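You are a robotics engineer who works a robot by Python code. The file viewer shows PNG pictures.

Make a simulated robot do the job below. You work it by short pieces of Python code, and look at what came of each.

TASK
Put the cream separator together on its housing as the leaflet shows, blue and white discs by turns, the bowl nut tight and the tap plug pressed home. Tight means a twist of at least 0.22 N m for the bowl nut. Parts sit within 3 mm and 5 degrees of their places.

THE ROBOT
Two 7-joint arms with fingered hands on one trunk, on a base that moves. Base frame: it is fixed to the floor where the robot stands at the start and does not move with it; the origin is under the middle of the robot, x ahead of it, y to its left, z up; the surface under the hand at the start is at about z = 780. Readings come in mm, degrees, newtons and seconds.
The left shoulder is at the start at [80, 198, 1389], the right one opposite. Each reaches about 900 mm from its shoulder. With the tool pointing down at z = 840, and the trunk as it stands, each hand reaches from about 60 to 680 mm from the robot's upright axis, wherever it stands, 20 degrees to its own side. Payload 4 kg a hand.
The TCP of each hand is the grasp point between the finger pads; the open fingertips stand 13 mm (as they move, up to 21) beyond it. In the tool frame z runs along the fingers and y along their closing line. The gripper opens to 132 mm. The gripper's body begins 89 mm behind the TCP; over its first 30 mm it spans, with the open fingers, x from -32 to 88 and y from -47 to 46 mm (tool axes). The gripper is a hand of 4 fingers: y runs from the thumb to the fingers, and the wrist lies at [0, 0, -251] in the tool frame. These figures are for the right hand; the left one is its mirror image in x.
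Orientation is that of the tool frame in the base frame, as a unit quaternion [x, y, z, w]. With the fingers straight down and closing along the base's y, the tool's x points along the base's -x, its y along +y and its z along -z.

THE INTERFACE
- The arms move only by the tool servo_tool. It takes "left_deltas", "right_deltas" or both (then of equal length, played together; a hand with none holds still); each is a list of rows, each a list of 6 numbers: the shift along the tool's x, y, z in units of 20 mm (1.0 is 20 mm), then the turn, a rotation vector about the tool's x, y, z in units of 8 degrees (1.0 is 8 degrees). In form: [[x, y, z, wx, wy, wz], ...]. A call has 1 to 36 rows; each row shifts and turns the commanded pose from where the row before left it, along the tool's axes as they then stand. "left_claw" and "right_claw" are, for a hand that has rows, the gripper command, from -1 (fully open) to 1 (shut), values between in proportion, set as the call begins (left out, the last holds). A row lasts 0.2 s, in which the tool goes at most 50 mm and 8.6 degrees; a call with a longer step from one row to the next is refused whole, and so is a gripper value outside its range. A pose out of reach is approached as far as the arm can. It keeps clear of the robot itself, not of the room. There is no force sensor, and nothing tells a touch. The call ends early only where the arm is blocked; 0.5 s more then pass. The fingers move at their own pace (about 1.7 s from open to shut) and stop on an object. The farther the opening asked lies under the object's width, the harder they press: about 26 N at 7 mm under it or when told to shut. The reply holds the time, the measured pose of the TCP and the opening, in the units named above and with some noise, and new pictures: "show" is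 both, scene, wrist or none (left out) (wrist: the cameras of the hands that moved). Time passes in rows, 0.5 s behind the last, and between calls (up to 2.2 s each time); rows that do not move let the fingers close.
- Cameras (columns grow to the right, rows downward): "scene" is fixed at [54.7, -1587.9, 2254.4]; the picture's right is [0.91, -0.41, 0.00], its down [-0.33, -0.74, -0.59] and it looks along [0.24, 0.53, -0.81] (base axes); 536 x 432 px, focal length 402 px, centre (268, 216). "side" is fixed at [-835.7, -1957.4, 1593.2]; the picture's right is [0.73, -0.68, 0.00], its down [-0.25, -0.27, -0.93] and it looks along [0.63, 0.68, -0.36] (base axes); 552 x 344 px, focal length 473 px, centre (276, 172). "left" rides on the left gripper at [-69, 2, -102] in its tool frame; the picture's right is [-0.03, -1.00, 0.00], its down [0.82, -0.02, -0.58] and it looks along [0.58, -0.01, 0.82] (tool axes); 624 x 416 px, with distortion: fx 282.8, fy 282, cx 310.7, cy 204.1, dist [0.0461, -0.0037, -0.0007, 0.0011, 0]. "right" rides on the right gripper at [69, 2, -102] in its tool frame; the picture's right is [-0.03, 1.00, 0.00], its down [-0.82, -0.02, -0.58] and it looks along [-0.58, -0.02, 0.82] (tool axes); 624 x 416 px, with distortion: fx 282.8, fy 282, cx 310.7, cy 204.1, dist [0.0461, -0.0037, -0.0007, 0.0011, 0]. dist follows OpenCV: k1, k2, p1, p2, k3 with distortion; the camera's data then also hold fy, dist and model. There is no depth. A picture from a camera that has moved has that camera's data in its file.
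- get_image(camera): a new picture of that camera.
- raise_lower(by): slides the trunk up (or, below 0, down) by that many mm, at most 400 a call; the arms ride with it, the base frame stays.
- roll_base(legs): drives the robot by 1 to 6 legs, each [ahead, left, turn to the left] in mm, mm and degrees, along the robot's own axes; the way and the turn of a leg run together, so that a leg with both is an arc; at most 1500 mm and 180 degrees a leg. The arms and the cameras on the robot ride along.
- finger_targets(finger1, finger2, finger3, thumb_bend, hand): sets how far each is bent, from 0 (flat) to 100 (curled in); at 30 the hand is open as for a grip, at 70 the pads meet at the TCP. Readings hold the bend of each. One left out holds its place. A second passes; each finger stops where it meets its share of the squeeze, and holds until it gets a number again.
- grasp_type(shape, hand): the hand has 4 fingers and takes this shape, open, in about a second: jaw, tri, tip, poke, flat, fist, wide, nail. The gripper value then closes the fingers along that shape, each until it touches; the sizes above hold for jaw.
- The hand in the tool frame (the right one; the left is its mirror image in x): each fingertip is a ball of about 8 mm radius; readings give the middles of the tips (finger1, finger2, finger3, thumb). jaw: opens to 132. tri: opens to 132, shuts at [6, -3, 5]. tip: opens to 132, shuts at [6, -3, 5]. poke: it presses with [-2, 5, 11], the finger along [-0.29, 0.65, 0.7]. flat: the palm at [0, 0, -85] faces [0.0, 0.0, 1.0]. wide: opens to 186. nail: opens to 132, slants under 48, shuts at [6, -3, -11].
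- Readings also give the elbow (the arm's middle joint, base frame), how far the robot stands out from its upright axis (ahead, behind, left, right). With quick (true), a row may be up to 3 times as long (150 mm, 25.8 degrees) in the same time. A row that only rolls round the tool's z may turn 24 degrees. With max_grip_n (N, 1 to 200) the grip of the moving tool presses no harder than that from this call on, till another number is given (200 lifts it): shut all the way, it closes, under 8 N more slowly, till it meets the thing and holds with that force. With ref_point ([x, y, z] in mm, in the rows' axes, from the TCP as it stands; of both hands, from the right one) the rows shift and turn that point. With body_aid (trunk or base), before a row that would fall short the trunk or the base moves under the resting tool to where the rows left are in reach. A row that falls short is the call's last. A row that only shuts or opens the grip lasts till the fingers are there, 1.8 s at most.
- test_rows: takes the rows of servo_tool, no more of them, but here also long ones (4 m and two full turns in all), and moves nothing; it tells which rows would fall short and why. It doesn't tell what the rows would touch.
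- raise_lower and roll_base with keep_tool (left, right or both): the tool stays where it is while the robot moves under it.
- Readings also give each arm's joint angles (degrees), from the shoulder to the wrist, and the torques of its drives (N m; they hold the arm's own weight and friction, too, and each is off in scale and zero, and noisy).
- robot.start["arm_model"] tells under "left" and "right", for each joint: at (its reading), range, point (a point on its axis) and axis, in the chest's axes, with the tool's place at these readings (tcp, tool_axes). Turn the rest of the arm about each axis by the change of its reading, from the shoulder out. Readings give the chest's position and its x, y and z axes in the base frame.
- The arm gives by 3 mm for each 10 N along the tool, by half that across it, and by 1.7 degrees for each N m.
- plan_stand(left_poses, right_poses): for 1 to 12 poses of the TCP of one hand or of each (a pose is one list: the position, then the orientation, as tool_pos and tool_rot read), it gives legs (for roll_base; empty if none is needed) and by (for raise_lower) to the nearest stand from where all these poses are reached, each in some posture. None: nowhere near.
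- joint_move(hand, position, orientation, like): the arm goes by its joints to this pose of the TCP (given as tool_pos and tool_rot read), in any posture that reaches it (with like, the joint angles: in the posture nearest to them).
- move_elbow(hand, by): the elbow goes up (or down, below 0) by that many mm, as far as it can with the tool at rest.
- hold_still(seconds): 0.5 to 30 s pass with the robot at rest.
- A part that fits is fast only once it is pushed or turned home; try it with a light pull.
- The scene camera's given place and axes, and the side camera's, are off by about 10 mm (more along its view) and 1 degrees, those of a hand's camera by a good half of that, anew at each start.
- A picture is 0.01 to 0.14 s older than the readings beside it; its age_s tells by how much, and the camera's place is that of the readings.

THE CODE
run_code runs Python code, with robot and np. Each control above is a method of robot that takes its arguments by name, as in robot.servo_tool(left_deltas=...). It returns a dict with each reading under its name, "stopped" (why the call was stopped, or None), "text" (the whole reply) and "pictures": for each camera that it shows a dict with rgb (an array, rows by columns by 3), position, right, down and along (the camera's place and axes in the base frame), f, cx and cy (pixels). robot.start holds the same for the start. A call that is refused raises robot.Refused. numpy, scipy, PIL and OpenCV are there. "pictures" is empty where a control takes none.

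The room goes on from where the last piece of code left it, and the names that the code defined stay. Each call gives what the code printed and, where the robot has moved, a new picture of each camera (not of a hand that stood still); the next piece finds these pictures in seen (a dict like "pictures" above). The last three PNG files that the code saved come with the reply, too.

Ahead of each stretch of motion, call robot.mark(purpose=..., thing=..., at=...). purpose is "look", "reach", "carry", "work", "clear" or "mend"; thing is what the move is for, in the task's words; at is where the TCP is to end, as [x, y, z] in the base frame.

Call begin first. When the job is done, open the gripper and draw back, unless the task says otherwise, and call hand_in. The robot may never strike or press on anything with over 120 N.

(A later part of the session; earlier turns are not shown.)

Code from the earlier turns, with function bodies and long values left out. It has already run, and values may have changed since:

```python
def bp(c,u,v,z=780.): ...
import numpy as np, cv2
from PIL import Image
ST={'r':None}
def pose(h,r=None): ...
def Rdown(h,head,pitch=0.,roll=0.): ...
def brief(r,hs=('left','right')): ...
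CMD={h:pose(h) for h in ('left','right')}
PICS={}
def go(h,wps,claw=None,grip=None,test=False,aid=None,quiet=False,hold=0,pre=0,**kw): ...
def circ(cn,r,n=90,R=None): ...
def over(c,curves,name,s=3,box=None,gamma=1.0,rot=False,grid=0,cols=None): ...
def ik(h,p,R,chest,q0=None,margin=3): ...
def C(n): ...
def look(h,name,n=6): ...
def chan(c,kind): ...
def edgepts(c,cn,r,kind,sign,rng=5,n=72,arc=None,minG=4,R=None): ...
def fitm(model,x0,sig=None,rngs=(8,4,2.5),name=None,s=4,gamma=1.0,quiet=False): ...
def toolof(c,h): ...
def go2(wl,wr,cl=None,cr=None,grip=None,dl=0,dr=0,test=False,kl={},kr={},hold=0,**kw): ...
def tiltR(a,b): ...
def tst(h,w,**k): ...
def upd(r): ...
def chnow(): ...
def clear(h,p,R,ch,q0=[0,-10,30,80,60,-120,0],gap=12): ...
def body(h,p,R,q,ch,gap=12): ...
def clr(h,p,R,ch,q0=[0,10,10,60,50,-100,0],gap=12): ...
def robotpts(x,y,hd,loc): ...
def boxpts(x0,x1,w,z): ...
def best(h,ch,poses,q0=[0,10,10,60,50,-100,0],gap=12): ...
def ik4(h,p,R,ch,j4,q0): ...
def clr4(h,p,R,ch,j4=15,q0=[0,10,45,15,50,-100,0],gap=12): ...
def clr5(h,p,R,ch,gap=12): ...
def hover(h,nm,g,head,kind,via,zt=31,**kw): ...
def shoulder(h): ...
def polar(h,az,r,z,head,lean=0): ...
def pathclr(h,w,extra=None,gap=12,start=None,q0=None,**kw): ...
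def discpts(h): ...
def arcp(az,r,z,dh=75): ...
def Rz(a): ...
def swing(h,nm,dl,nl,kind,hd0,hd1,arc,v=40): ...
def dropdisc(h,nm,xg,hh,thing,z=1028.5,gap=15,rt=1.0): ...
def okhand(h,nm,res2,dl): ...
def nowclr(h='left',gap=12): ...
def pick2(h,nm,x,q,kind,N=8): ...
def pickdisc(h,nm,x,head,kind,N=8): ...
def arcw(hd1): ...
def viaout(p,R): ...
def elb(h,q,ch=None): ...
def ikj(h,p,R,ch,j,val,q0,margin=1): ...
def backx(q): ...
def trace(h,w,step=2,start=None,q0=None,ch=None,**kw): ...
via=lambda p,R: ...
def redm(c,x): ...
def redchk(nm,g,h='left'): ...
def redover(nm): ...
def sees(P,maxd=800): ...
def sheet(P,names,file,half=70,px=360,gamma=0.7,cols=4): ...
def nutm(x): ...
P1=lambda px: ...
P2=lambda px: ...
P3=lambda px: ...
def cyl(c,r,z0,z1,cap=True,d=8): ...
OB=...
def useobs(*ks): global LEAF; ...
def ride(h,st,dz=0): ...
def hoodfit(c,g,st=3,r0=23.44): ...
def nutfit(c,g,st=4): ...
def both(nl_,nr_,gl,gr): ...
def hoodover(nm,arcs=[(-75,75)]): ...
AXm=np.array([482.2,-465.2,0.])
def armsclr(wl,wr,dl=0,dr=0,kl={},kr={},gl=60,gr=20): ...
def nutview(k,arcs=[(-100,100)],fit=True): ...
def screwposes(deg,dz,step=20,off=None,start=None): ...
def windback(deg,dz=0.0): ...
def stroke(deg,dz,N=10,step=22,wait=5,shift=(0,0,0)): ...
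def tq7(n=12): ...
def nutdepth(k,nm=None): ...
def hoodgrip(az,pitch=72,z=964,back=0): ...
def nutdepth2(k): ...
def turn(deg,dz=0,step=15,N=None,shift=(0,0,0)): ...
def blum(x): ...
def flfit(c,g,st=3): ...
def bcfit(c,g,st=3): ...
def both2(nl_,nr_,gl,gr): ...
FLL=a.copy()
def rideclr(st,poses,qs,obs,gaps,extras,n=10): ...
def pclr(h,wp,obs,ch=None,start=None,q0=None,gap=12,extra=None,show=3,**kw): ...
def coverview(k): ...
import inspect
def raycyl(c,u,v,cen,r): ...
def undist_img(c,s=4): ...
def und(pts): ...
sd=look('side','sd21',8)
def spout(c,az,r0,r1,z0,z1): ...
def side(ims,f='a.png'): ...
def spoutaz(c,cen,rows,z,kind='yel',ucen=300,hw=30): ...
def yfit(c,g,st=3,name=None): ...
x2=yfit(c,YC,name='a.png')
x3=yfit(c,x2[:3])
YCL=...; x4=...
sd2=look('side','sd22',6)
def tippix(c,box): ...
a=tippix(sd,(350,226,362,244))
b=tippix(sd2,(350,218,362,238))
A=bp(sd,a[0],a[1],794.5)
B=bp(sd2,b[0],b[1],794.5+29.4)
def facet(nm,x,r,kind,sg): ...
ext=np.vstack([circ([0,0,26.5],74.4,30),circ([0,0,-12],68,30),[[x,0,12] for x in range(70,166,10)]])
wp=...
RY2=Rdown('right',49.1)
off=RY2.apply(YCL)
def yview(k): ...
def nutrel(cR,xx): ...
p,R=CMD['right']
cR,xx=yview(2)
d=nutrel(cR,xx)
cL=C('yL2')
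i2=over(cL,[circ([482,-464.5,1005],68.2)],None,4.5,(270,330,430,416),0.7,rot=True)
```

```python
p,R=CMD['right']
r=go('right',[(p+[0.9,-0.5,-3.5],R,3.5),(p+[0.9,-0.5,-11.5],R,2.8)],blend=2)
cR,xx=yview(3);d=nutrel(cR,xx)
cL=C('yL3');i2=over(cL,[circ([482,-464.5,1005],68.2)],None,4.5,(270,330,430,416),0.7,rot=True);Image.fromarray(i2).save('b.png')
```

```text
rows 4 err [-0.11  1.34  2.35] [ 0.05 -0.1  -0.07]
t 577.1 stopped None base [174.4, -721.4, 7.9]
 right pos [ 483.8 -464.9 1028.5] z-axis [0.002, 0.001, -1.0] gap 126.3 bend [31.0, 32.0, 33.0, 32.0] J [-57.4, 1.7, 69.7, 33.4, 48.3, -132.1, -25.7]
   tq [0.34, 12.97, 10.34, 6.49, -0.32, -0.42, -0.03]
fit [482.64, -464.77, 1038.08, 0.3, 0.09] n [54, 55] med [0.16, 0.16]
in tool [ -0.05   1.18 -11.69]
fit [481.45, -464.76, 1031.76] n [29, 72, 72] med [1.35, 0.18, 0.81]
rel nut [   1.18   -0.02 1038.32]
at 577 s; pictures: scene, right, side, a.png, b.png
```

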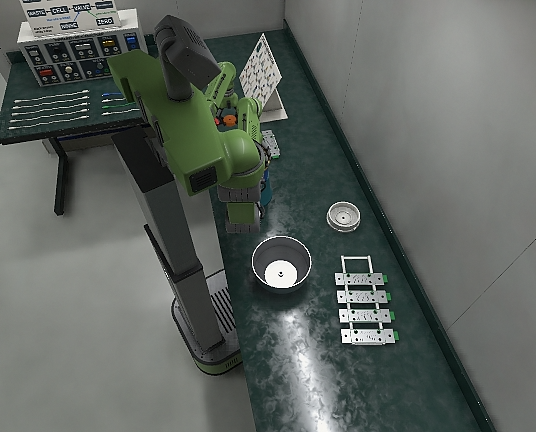

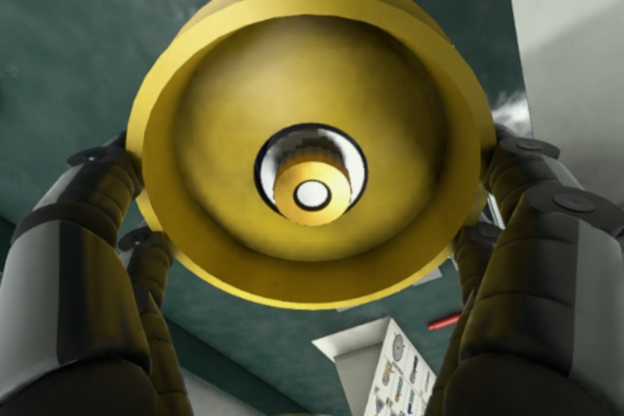

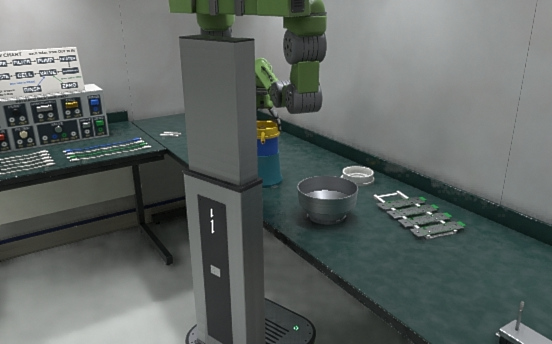

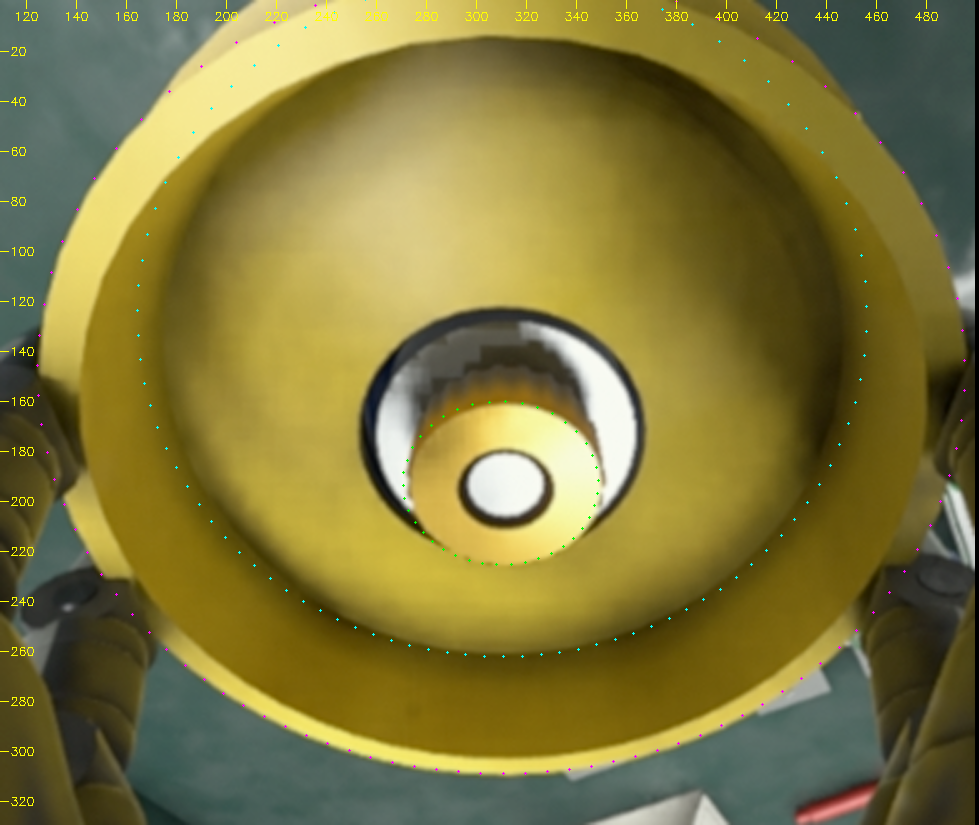

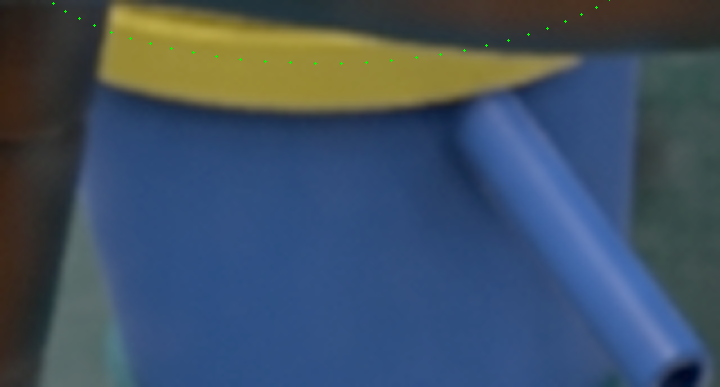

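```python
p,R=CMD['right']
robot.mark(purpose='clear',thing='yellow cover',at=[482,-465,1072])
r=go('right',[(np.array([p[0]-0.5,p[1]+0.7,1074.]),R,25)],claw=-0.75,pre=3)
cR=look('right','yR4',3);xx=yfit(cR,[482,-465,1038]);d=nutrel(cR,xx)
print(facet('yR4',xx,62.86,'lum',-1))
cL=look('left','yL4',3)
side([over(cR,[circ([AXm[0],AXm[1],1031.5],16.28,40),circ(xx[:3],68.2)],None,2.5,(130,0,480,290),0.8,grid=20),over(cL,[circ([482,-464.5,1005],68.2)],None,4.5,(270,330,430,416),0.7,rot=True)])
OB['ycov']=np.vstack([cyl(AXm,74.4,1000,1010,cap=False),cyl(AXm,68.2,1010,1038),spout(AXm,229.7,68,162,1025,1012)])
wp=[(np.array([560,-540,1070.]),Rdown('right',38)),(np.array([690,-700,985.]),Rdown('right',13)),(np.array([768,-768,890.]),Rdown('right',0))]
pclr('right',wp,['bluec','ycov','tank','chamber','wall'],gap=163,show=2,blend=45)
print(tst('right',wp,blend=45))
```

```text
rows 7 err [-0.61 -0.76 -0.1 ] [ 0.1   0.05 -0.07]
t 580.2 stopped None base [174.4, -721.4, 7.9]
 right pos [ 482.8 -466.3 1073.9] z-axis [-0.001, 0.002, -1.0] gap 163.6 bend [16.0, 15.0, 16.0, 8.0] J [-57.4, 2.4, 77.4, 29.0, 53.4, -139.3, -20.6]
   tq [-0.37, 13.68, 11.01, 6.9, 0.08, -0.17, -0.03]
fit [483.44, -464.72, 1038.91, -0.18, -0.11] n [61, 68] med [0.2, 0.11]
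fit [482.65, -464.79, 1032.92] n [39, 72, 72] med [0.72, 0.14, 0.32]
rel nut [   0.8     0.07 1037.99]
[48.    0.03 -3.62]
0 [ 491. -473. 1074.] [ -56.    2.   78.   29.   54. -140.  -21.] clr 24(9)  
2 [ 541. -522. 1070.] [ -48.   -4.   82.   30.   54. -140.  -22.] clr 18(9)  
4 [ 596. -585. 1046.] [ -37.   -9.   82.   34.   51. -136.  -25.] clr -1(9)  
6 [ 648. -648. 1013.] [ -27.  -10.   78.   35.   47. -130.  -30.] clr 74(9)  
8 [ 699. -706.  973.] [ -17.   -4.   69.   33.   42. -121.  -35.] clr 138(9)  
10 [ 747. -749.  916.] [ -10.    7.   55.   26.   34. -108.  -41.] clr 81(9)  
12 [ 768. -768.  890.] [  -7.   15.   46.   23.   31. -101.  -44.] clr 57(9)  
right rows 13 min clr -1 at 4
13 rows: every row is in reach
at 580 s; pictures: scene, right, side, a.png
```

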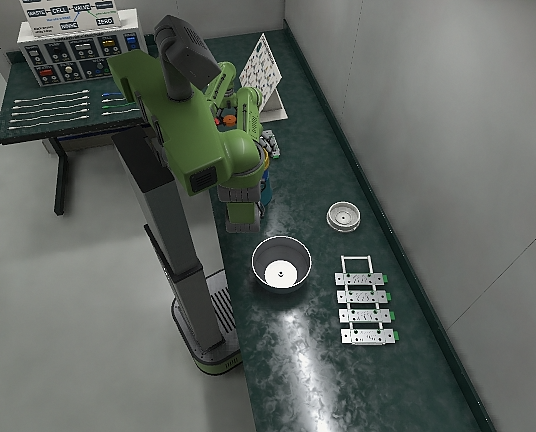

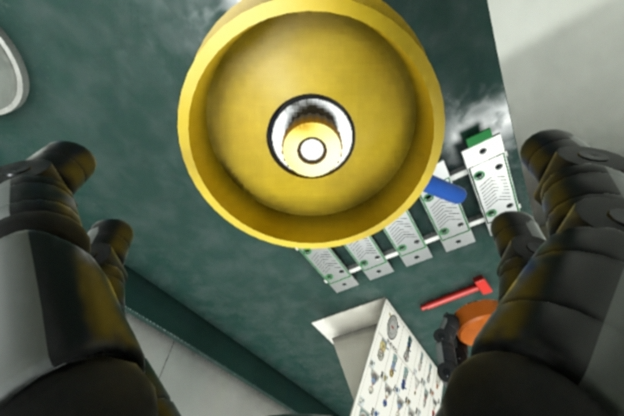

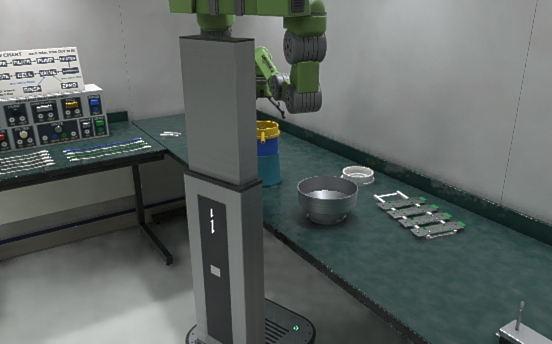

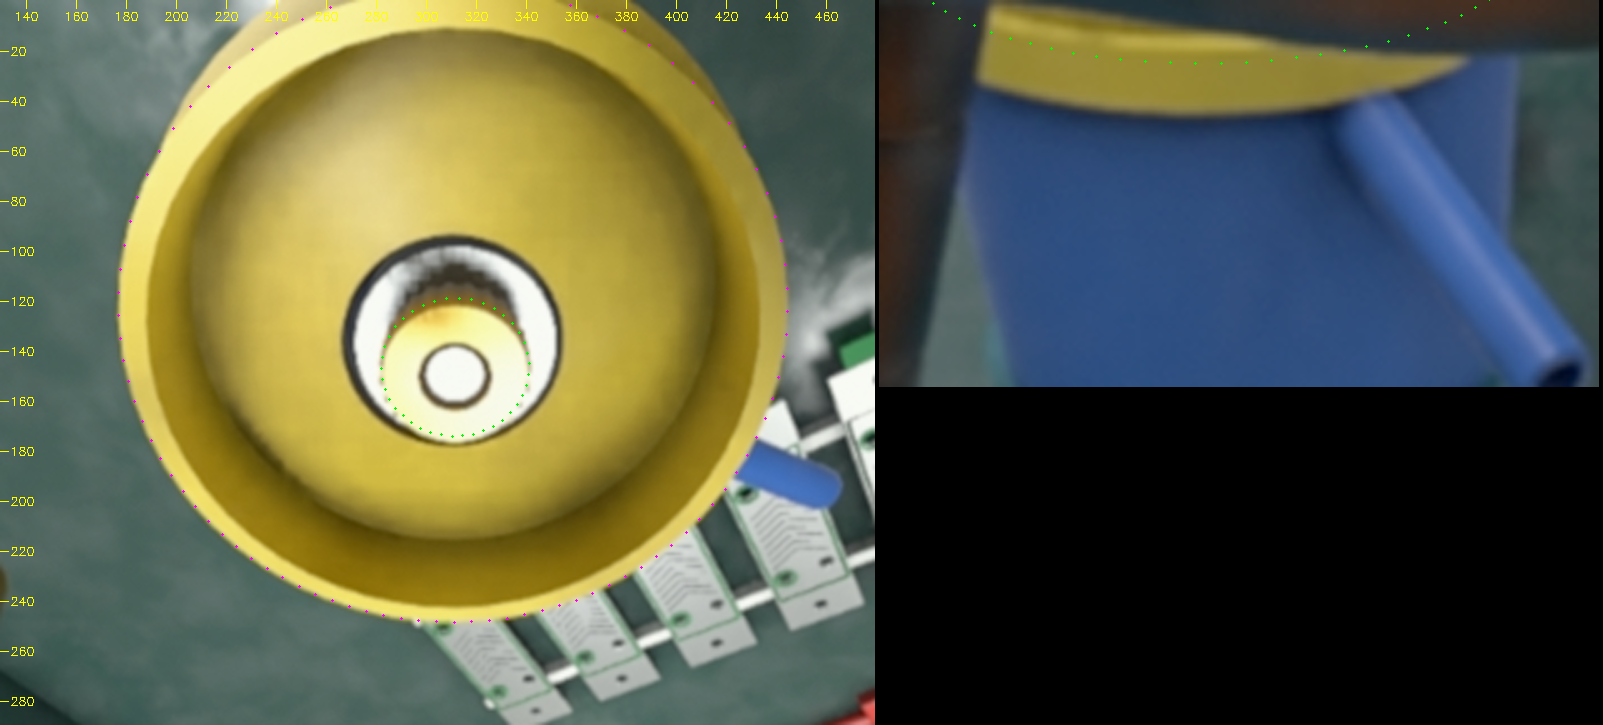

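```python
wp=[(np.array([625,-610,1068.]),Rdown('right',26)),(np.array([715,-720,985.]),Rdown('right',9)),(np.array([768,-768,890.]),Rdown('right',0))]
pclr('right',wp,['bluec','ycov','tank','chamber','wall'],gap=163,show=0,blend=45)
robot.mark(purpose='reach',thing='white float chamber',at=[785,-768,808])
r=go('right',wp,blend=45)
c=look('right','ch1',4)
over(c,[],'a.png',3,(150,0,470,290),1.0,grid=20);
```

```text
right rows 13 min clr 18 at 3
rows 13 err [0.2 0.8 1.7] [-0.23  0.   -0.11]
t 583.5 stopped None base [174.4, -721.4, 7.9]
 right pos [ 768.2 -767.2  891.7] z-axis [-0.0, -0.004, -1.0] gap 163.6 bend [16.0, 15.0, 16.0, 8.0] J [-7.9, 14.5, 42.9, 28.4, 32.3, -103.7, -41.9]
   tq [-1.12, 14.56, 11.04, 7.18, -0.07, -0.03, -0.07]
at 584 s; pictures: scene, right, side, a.png
```

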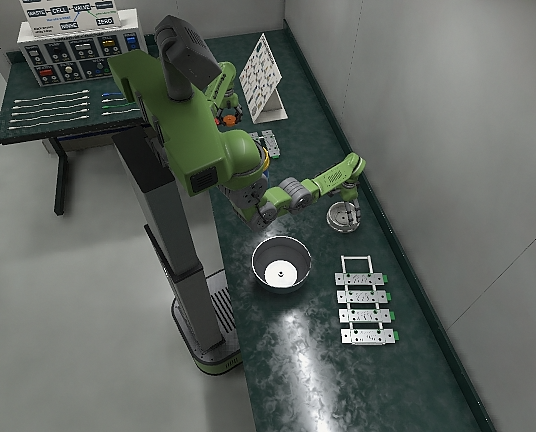

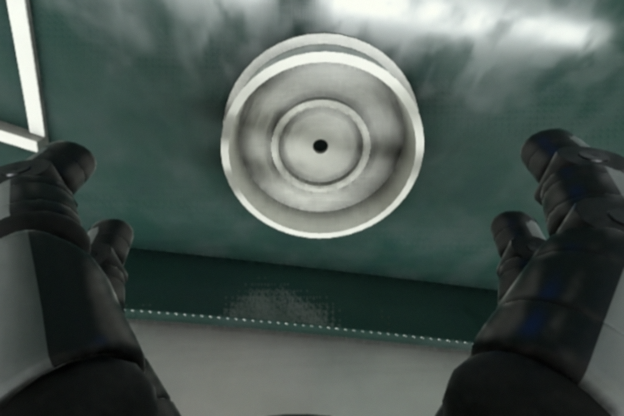

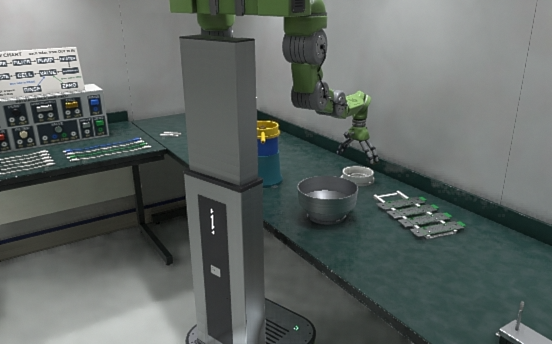

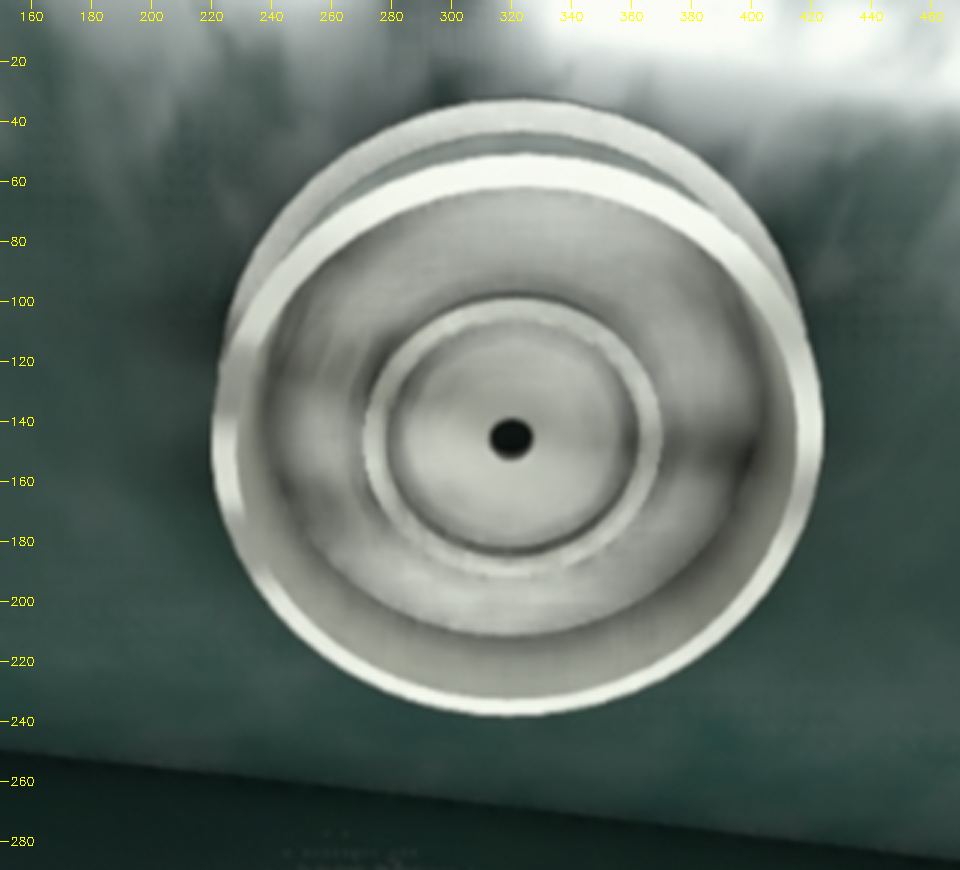

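```python
g=(bp(c,324,50.5,820)+bp(c,319,238,820))/2;print(g)
xc=fitm(lambda x:[(c,x[:3],68.19,'lum',1,[(0,360)]),(c,x[:3],x[3],'lum',-1,[(0,360)]),(c,[x[0],x[1],x[4]],x[5],'lum',-1,[(0,360)]),(c,[x[0],x[1],x[6]],x[7],'lum',1,[(130,230)]),(c,[x[0],x[1],x[8]],x[9],'lum',1,[(0,360)]),(c,[x[0],x[1],x[8]],x[10],'lum',-1,[(0,360)])],list(g)+[62.9,792,5.5,790,74.4,797,37,32.5],sig=[9,9,4,1,8,4,1,2,5,3,3],rngs=(5,3,2),name='a.png',s=4)
```

```text
[ 790.82 -759.26  820.  ]
fit [791.69, -759.16, 818.28, 62.89, 787.91, 5.52, 790.0, 74.4, 795.06, 37.18, 31.94] n [71, 69, 72, 0, 69, 72] med [0.12, 0.11, 0.05, None, 0.31, 0.4]
at 584 s; pictures: a.png
```

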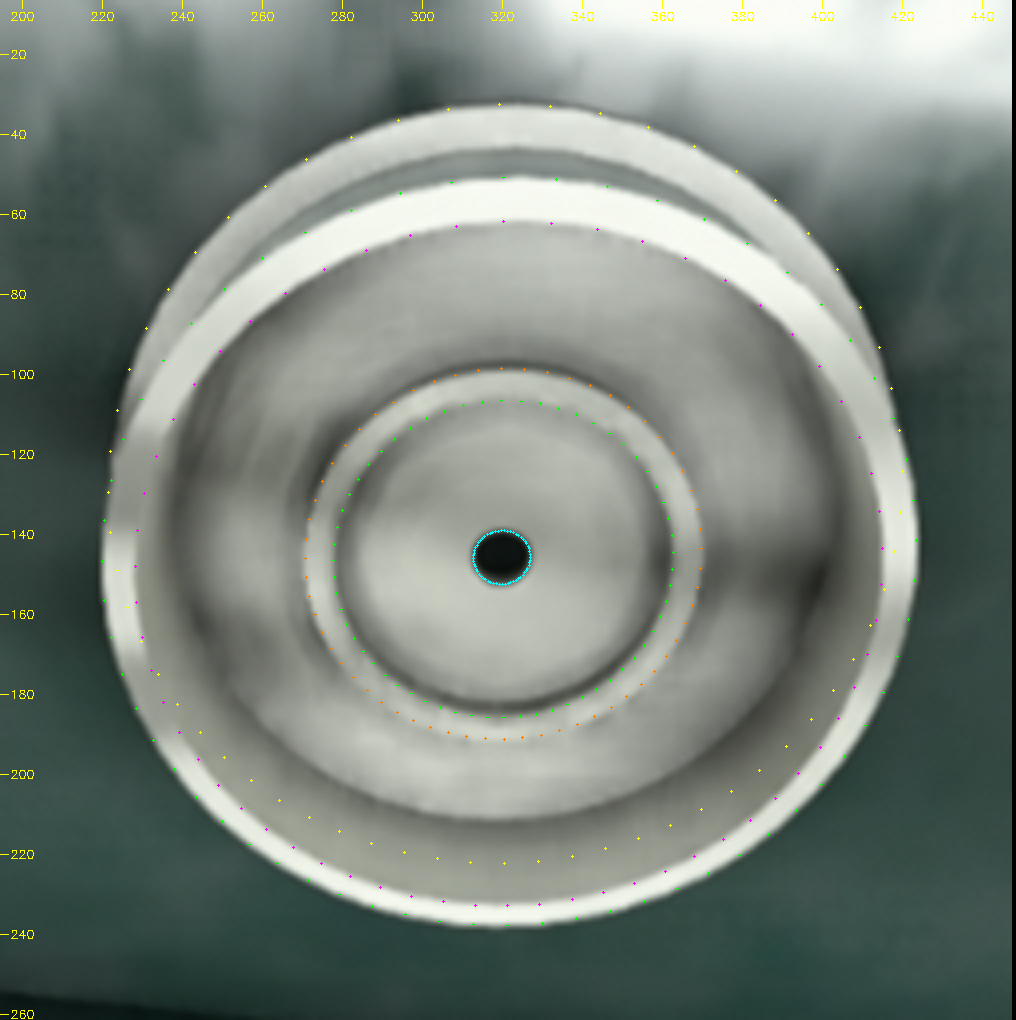

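```python
CH=xc[:3].copy();RC=Rdown('right',0)
r=go('right',[(np.array([CH[0],CH[1],848.]),RC,30),(np.array([CH[0],CH[1],806.5]),RC,18)],blend=20)
def chfit(c,g,st=3,name=None,quiet=False):
    return fitm(lambda x:[(c,x[:3],68.19,'lum',1,[(0,360)],tiltR(*x[3:])),(c,x[:3],62.89,'lum',-1,[(0,360)],tiltR(*x[3:])),(c,x[:3]+tiltR(*x[3:]).apply([0,0,-30.4]),5.52,'lum',-1,[(0,360)],tiltR(*x[3:]))],list(g)+[0,0],sig=[4,4,3,st,st],rngs=(7,4,2),name=name,s=2.5,quiet=quiet)
c=look('right','ch2',3);x2=chfit(c,CH);T=toolof(PICS['ch2'],'right');l2=T[1].inv().apply(x2[:3]-T[0]);print('in tool',l2)
if np.hypot(*l2[:2])<3.5 and -15<l2[2]<-8:
    r=upd(robot.servo_tool(right_deltas=[[0.]*6],right_claw=-0.30,max_grip_n=11));brief(r,('right',));print(r['right_fingertips'])
    if 122<r['right_finger_gap']<132:
        robot.mark(purpose='carry',thing='white float chamber',at=[482,-465,1060])
        p,R=CMD['right'];r=go('right',[(p+[0,0,30],R,15)])
        c=look('right','ch4',3);T4=toolof(PICS['ch4'],'right');x4=chfit(c,T4[0]+T4[1].apply([0,0,l2[2]]),name='a.png');CHL=T4[1].inv().apply(x4[:3]-T4[0]);print('in tool',CHL)
```

```text
rows 5 err [ 0.61 -0.34  1.7 ] [-0.23  0.    0.  ]
t 585.8 stopped None base [174.4, -721.4, 7.9]
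 right pos [ 792.3 -759.5  808.2] z-axis [0.0, -0.004, -1.0] gap 163.6 bend [16.0, 15.0, 16.0, 8.0] J [-8.1, 47.3, 3.5, 11.7, 20.3, -73.6, -53.6]
   tq [-0.63, 17.65, 9.39, 5.99, 0.03, -0.13, -0.1]
fit [790.78, -759.44, 819.47, -0.12, 0.04] n [59, 61, 72] med [0.12, 0.17, 0.4]
in tool [  0.35  -0.89 -12.43]
t 587.2 stopped None base [174.4, -721.4, 7.9]
 right pos [ 792.3 -759.4  808.4] z-axis [0.0, -0.002, -1.0] gap 125.8 bend [31.0, 33.0, 32.0, 32.0] J [-8.1, 47.3, 3.5, 11.7, 20.5, -73.6, -53.7]
   tq [-0.5, 17.44, 9.91, 5.72, -0.11, -0.1, -0.08]
[[18.0, 72.4, 5.5], [-17.7, 70.2, 5.5], [-17.1, -70.8, 4.7], [19.6, -71.0, 5.1]]
rows 3 err [-0.69 -0.94  1.  ] [-0.23 -0.11 -0.11]
t 588.4 stopped None base [174.4, -721.4, 7.9]
 right pos [ 791.  -760.1  837.5] z-axis [0.002, -0.004, -1.0] gap 125.7 bend [31.0, 33.0, 32.0, 32.0] J [-8.0, 32.9, 19.3, 21.5, 25.4, -87.5, -48.7]
   tq [-0.04, 18.09, 10.72, 6.9, 0.05, -0.05, -0.06]
fit [788.81, -760.85, 848.24, -0.23, -0.16] n [52, 59, 67] med [0.18, 0.15, 0.43]
in tool [  0.55  -0.23 -12.02]
at 588 s; pictures: scene, right, side, a.png
```

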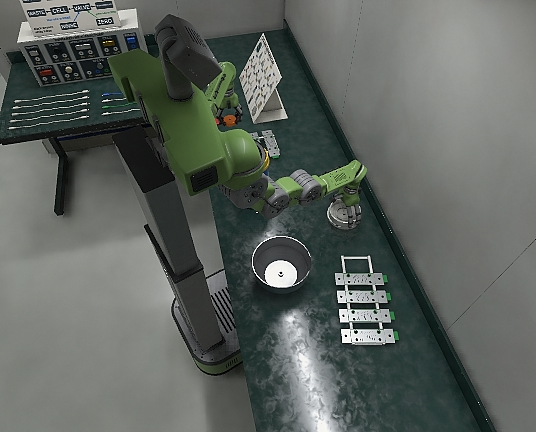

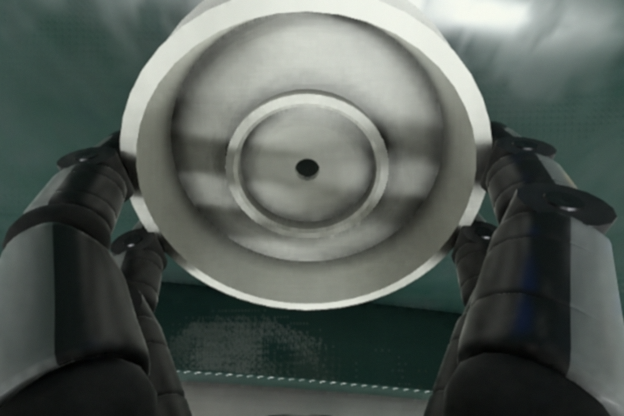

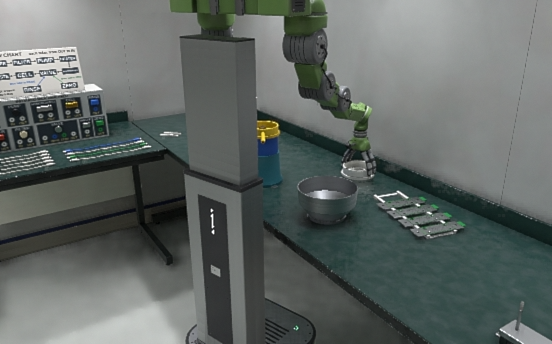

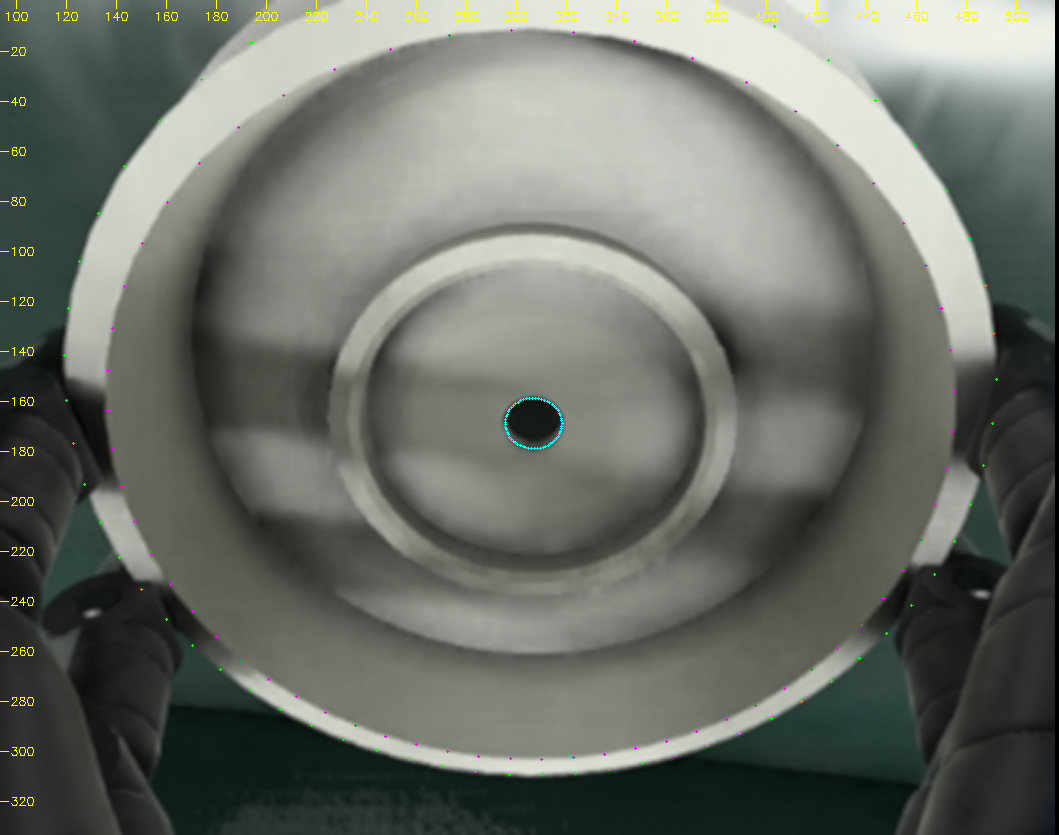

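```python
ext=np.vstack([circ([0,0,26.5],74.4,30),circ([0,0,-12],68,30)])
RC2=Rdown('right',49.1);off=RC2.apply(CHL)
AXY=np.array([482.9,-464.8])
wr=[(np.array([765,-735,930.]),Rdown('right',5)),(np.array([660,-630,1075.]),Rdown('right',23)),(np.array([570,-545,1088.]),Rdown('right',38)),(np.array([AXY[0]-off[0],AXY[1]-off[1],1086.]),RC2,25),(np.array([AXY[0]-off[0],AXY[1]-off[1],1072.]),RC2,12)]
pclr('right',wr,['bluec','ycov','tank','wall'],gap=127,show=2,blend=45,extra=ext)
wl=[(np.array([508,-178,1100.]),Rdown('left',-97),15)]
trace('left',wl)
print(armsclr(wl,wr,gl=46,gr=163,kr=dict(blend=45)))
print(go2(wl,wr,test=True,kr=dict(blend=45)))
```

```text
0 [ 789. -757.  846.] [ -8.  31.  22.  22.  26. -90. -48.] clr 97(10)  
2 [ 770. -739.  910.] [ -11.   19.   31.   40.   36. -111.  -39.] clr 119(10)  
4 [ 731. -701.  977.] [ -16.   11.   42.   51.   48. -131.  -29.] clr 179(10)  
6 [ 687. -657. 1037.] [ -23.    7.   49.   58.   63. -151.  -14.] clr 129(9)  
8 [ 634. -606. 1078.] [ -32.    2.   64.   52.   72. -161.   -6.] clr 66(9)  
10 [ 575. -549. 1086.] [ -42.    0.   68.   49.   71. -160.   -6.] clr 22(10)  
12 [ 533. -510. 1087.] [ -49.    2.   67.   47.   69. -159.   -6.] clr 23(10)  
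14 [ 499. -479. 1085.] [ -55.    5.   64.   46.   68. -157.   -7.] clr 21(10)  
16 [ 483. -464. 1072.] [ -57.    7.   61.   47.   64. -153.  -10.] clr 9(10)  
right rows 17 min clr 9 at 16
0 [ 494. -180. 1014.] [  43.  -19.   92.   26.   42. -123.  159.] back -44 
2 [ 498. -180. 1040.] [  43.  -17.   92.   28.   47. -129.  165.] back -41 
4 [ 502. -179. 1065.] [  43.  -15.   92.   30.   50. -135.  169.] back -37 ERR 5.3
6 [ 507. -178. 1091.] [  43.  -13.   92.   31.   52. -137.  169.] back -33 ERR 19.0
7 [ 508. -178. 1100.] [  44.  -13.   92.   31.   53. -137.  169.] back -32 ERR 23.5
[244. 241. 239. 238. 234. 228. 220. 211. 198. 182. 167. 152. 133. 110.  89.  72.  68.]
17 left hand would fall short: row 7, 8 (row 7: joint 3, 7 at its end (1 is at the shoulder); short by 12.0 mm and 1.0 degrees; another posture of the arm reaches the last pose; with body_aid the robot looks for a place from which the rows are in reach)
left fingertips at the last pose, as now bent (base frame): [[479.0, -156.0, 1095.0], [476.0, -192.0, 1096.0], [534.0, -199.0, 1096.0], [539.0, -164.0, 1096.0]]
right fingertips at the last pose, as now bent (base frame): [[416.0, -431.0, 1068.0], [441.0, -405.0, 1068.0], [548.0, -497.0, 1068.0], [524.0, -526.0, 1068.0]]
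False
at 588 s; pictures: scene, side
```

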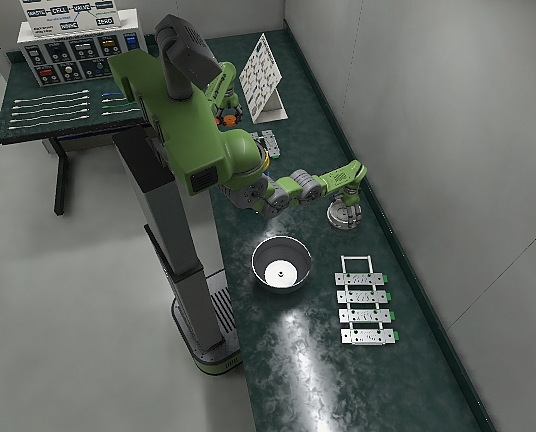

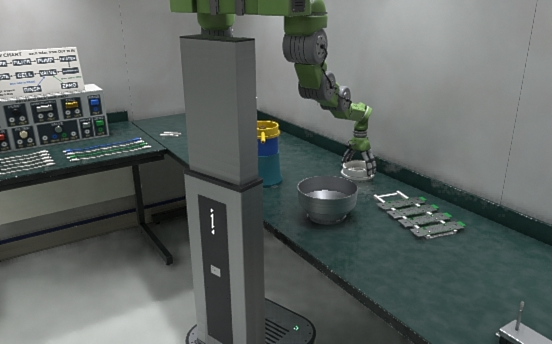

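```python
q0=ST['r']['left_joint angles'];ch=chnow()
for P in ([508,-178,1100],[508,-178,1075],[540,-200,1100],[470,-130,1100]):
    for hd in (-125,-115,-103,-90,-80):
        q,ep,er=ik('left',np.array(P,float),Rdown('left',hd),ch,q0);print(P,hd,np.round(q),round(ep+er,1))
```

```text
[508, -178, 1100] -125 [  42.  -11.   92.   31.   59. -146.  154.] 0.0
[508, -178, 1100] -115 [  42.  -11.   92.   31.   59. -146.  164.] 0.0
[508, -178, 1100] -103 [  43.  -12.   92.   31.   55. -141.  169.] 12.6
[508, -178, 1100] -90 [  45.  -14.   92.   32.   51. -133.  169.] 36.1
[508, -178, 1100] -80 [  47.  -18.   92.   35.   49. -127.  169.] 53.1
[508, -178, 1075] -125 [  42.  -13.   92.   29.   53. -138.  148.] 0.0
[508, -178, 1075] -115 [  42.  -13.   92.   29.   53. -138.  158.] 0.0
[508, -178, 1075] -103 [  42.  -13.   92.   29.   52. -138.  169.] 1.5
[508, -178, 1075] -90 [  44.  -15.   92.   28.   49. -129.  169.] 26.5
[508, -178, 1075] -80 [  46.  -17.   92.   30.   47. -124.  169.] 44.8
[540, -200, 1100] -125 [  37.  -10.   92.   29.   57. -145.  158.] 0.0
[540, -200, 1100] -115 [  37.  -10.   92.   29.   57. -145.  168.] 0.0
[540, -200, 1100] -103 [  38.  -10.   92.   27.   53. -137.  169.] 20.0
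[540, -200, 1100] -90 [  41.  -12.   92.   27.   50. -129.  169.] 44.4
[540, -200, 1100] -80 [  43.  -16.   92.   31.   49. -124.  169.] 61.5
[470, -130, 1100] -125 [  50.   -6.   92.   24.   55. -141.  142.] 0.0
[470, -130, 1100] -115 [  50.   -6.   92.   24.   55. -141.  152.] 0.0
[470, -130, 1100] -103 [  50.   -6.   92.   24.   55. -141.  164.] 0.0
[470, -130, 1100] -90 [  51.   -5.   92.   21.   51. -135.  169.] 16.6
[470, -130, 1100] -80 [  52.    0.   92.   10.   49. -129.  169.] 38.0
at 588 s; pictures: none, as the robot has not moved
```

```python
AXY=np.array([483.0,-465.0])
wr=[(np.array([765,-735,930.]),Rdown('right',5)),(np.array([660,-630,1072.]),Rdown('right',23)),(np.array([570,-545,1086.]),Rdown('right',38)),(np.array([AXY[0]-off[0],AXY[1]-off[1],1084.]),RC2,25),(np.array([AXY[0]-off[0],AXY[1]-off[1],1071.]),RC2,10)]
wl=[(np.array([508,-178,1100.]),Rdown('left',-116),12)]
if go2(wl,wr,test=True,kr=dict(blend=45)):
    r=go2(wl,wr,kr=dict(blend=45))
def chview(k,n=5):
    o=[]
    for i in range(n):
        cR=look('right','chR%d'%k,1);TR=toolof(PICS['chR%d'%k],'right');xx=chfit(cR,TR[0]+TR[1].apply(CHL),quiet=True);o.append(np.r_[xx,TR[1].inv().apply(xx[:3]-TR[0])])
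    o=np.array(o);print('chamber',o.mean(0),'sd',o.std(0)[:3])
    cL=look('left','chL%d'%k,4);xx=o.mean(0)
    over(cL,[circ([AXY[0],AXY[1],1038],68.2),circ(xx[:3]-[0,0,38.3],74.4)],'a.png',6,(300,270,480,416),0.7,rot=True)
    return xx
xx=chview(1)
```

```text
17 every row is in reach
left fingertips at the last pose, as now bent (base frame): [[488.0, -149.0, 1095.0], [473.0, -181.0, 1096.0], [525.0, -207.0, 1096.0], [542.0, -175.0, 1096.0]]
right fingertips at the last pose, as now bent (base frame): [[416.0, -431.0, 1067.0], [441.0, -405.0, 1067.0], [548.0, -497.0, 1067.0], [524.0, -526.0, 1067.0]]
rows 17 [array([ 0.3,  1.5, -0.5]), array([-1.58, -0.97,  0.2 ])]
t 593.0 stopped None base [174.4, -721.4, 7.9]
 left pos [ 508.3 -176.5 1099.5] z-axis [-0.002, -0.001, -1.0] gap 45.5 bend [57.0, 58.0, 57.0, 56.0] J [42.2, -12.1, 94.5, 28.6, 57.1, -144.3, 161.5]
   tq [-0.5, 10.51, 11.97, 6.06, 0.24, 0.22, 0.03]
 right pos [ 481.6 -465.4 1071.2] z-axis [0.003, -0.001, -1.0] gap 125.1 bend [31.0, 32.0, 32.0, 32.0] J [-57.6, 2.5, 75.2, 31.2, 53.4, -139.5, -19.9]
   tq [-1.29, 14.43, 12.48, 7.51, 0.07, -0.19, 0.03]
chamber [ 482.35 -466.77 1081.38    0.06    0.19    0.26    0.33  -11.91] sd [0. 0. 0.]
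at 593 s; pictures: scene, right, left, side, a.png
```

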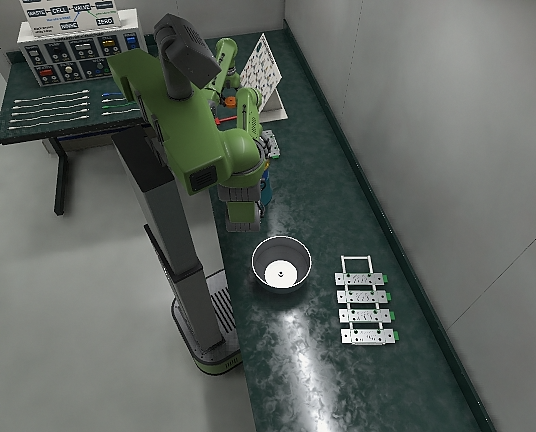

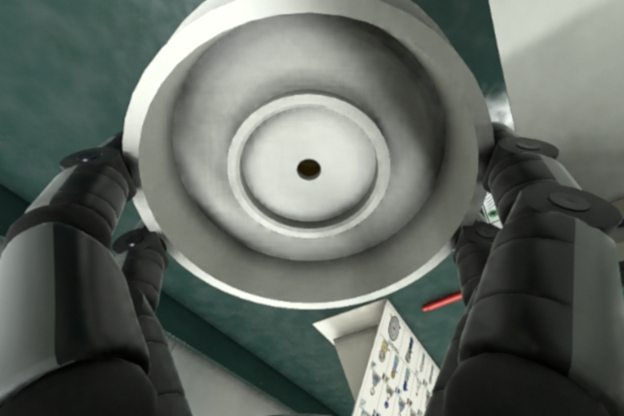

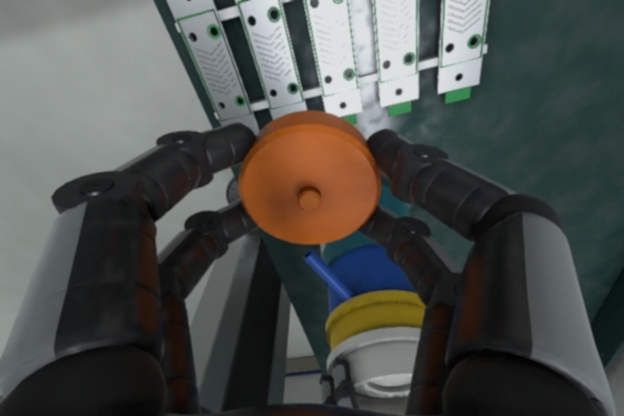

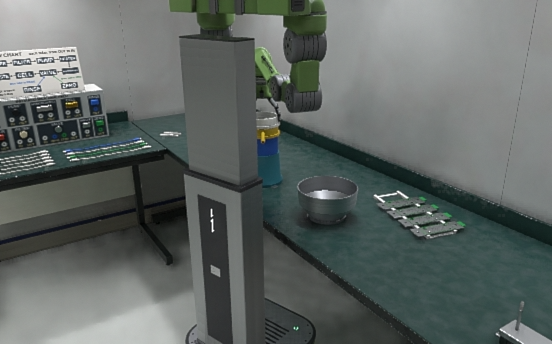

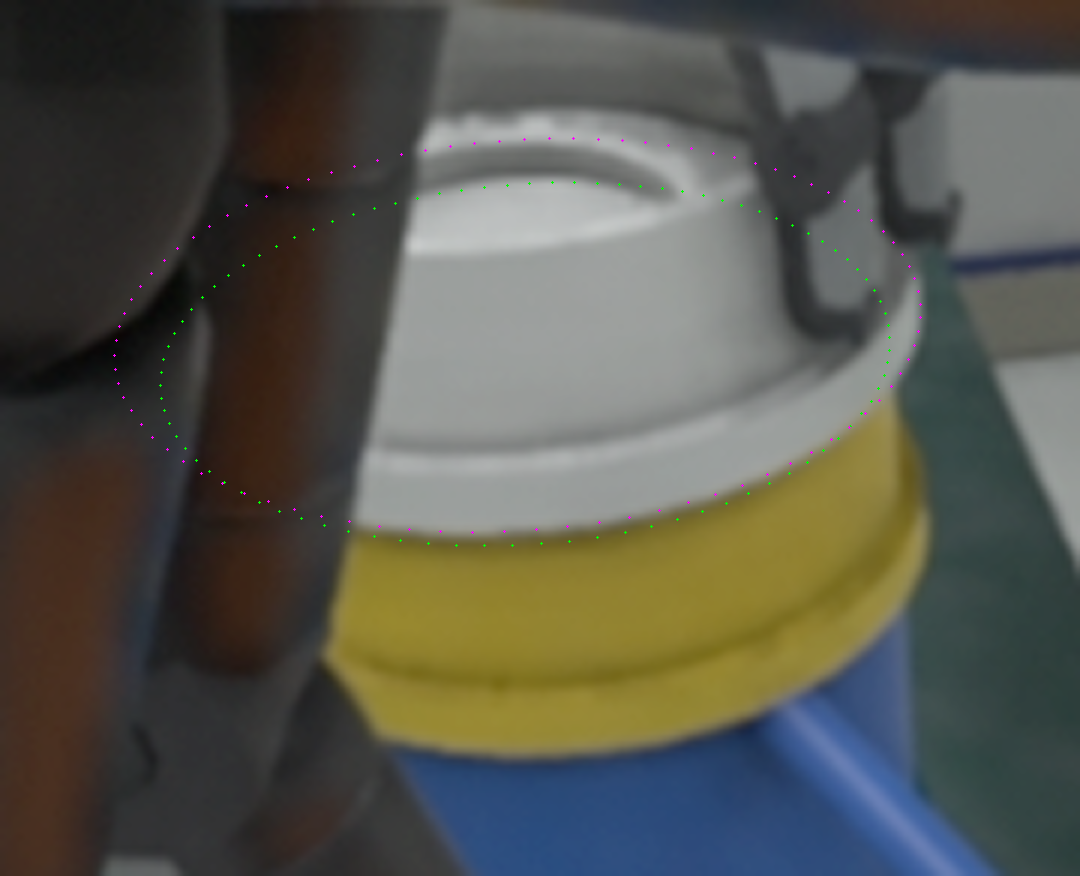

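```python
cL=C('chL1')
over(cL,[circ([AXY[0],AXY[1],1000],74.4,120),circ([AXY[0],AXY[1],1010],74.4,120),circ([AXY[0],AXY[1],1043],74.4,120),circ([AXY[0],AXY[1],1053],74.4,120)],'a.png',12,(315,280,400,385),0.7,rot=True)
xa=fitm(lambda x:[(cL,[x[0],x[1],x[2]],74.4,'yel',1,[(80,175)]),(cL,[x[3],x[4],x[5]],74.4,'b',1,[(80,175)])],[483,-465,1000,482,-466,1043],sig=[3,3,.5,3,3,.5],rngs=(3,2))
T=toolof(PICS['chL1'],'left');xf=flfit(cL,T[0]+T[1].apply(FLL));print(FLL,T[1].inv().apply(xf[:3]-T[0]))
over(cL,[circ(xf[:3],30.22,60,tiltR(*xf[3:]))],'b.png',5,(220,95,400,260),0.8);
```

```text
fit [477.93, -481.09, 1000.04, 481.86, -467.33, 1043.08] n [6, 12] med [0.05, 0.62]
fit [507.91, -178.83, 1102.55, -0.27, 0.02] n [24, 12] med [0.06, 0.04]
[ 0.64  0.19 -1.61] [ 0.94  0.13 -1.23]
at 593 s; pictures: a.png, b.png
```

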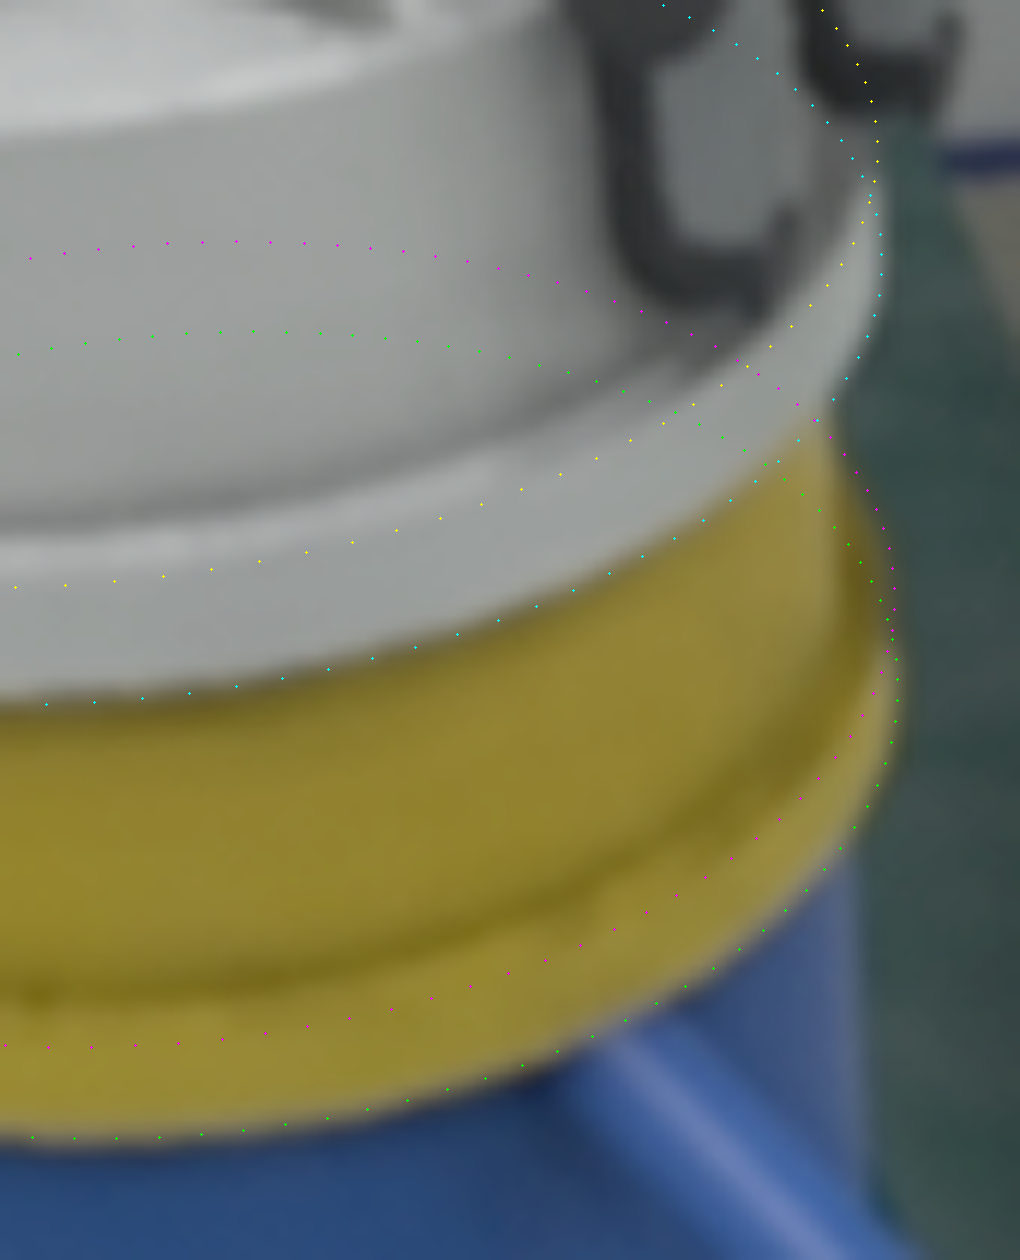

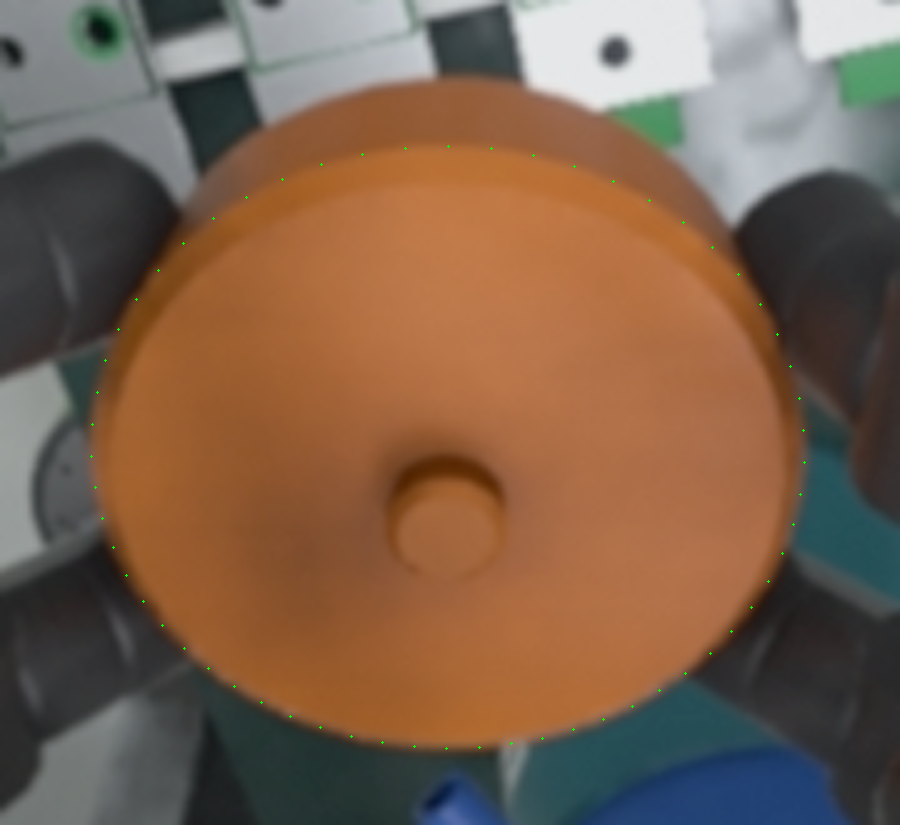

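```python
p,R=CMD['right']
r=go('right',[(p+[0.0,0.6,-3.5],R,3.5),(p+[0.0,0.6,-12],R,2.8)],blend=2)
xx=chview(2,1)
cL=C('chL2')
over(cL,[circ([AXY[0],AXY[1],1000],74.4,120),circ([AXY[0],AXY[1],1033],74.4,120)],'a.png',8,(315,280,430,400),0.7,rot=True);
```

```text
rows 5 err [-0.98 -0.47  2.2 ] [-0.01 -0.26  0.08]
t 594.5 stopped None base [174.4, -721.4, 7.9]
 right pos [ 482.2 -464.3 1061.2] z-axis [0.004, -0.0, -1.0] gap 125.0 bend [31.0, 32.0, 32.0, 32.0] J [-57.7, 2.6, 73.3, 32.1, 52.1, -137.8, -21.6]
   tq [-0.38, 12.35, 9.92, 5.97, 0.15, -0.23, -0.05]
chamber [ 483.72 -465.17 1071.63   -0.02    0.03    0.25    0.39  -12.07] sd [0. 0. 0.]
at 595 s; pictures: scene, right, side, a.png
```

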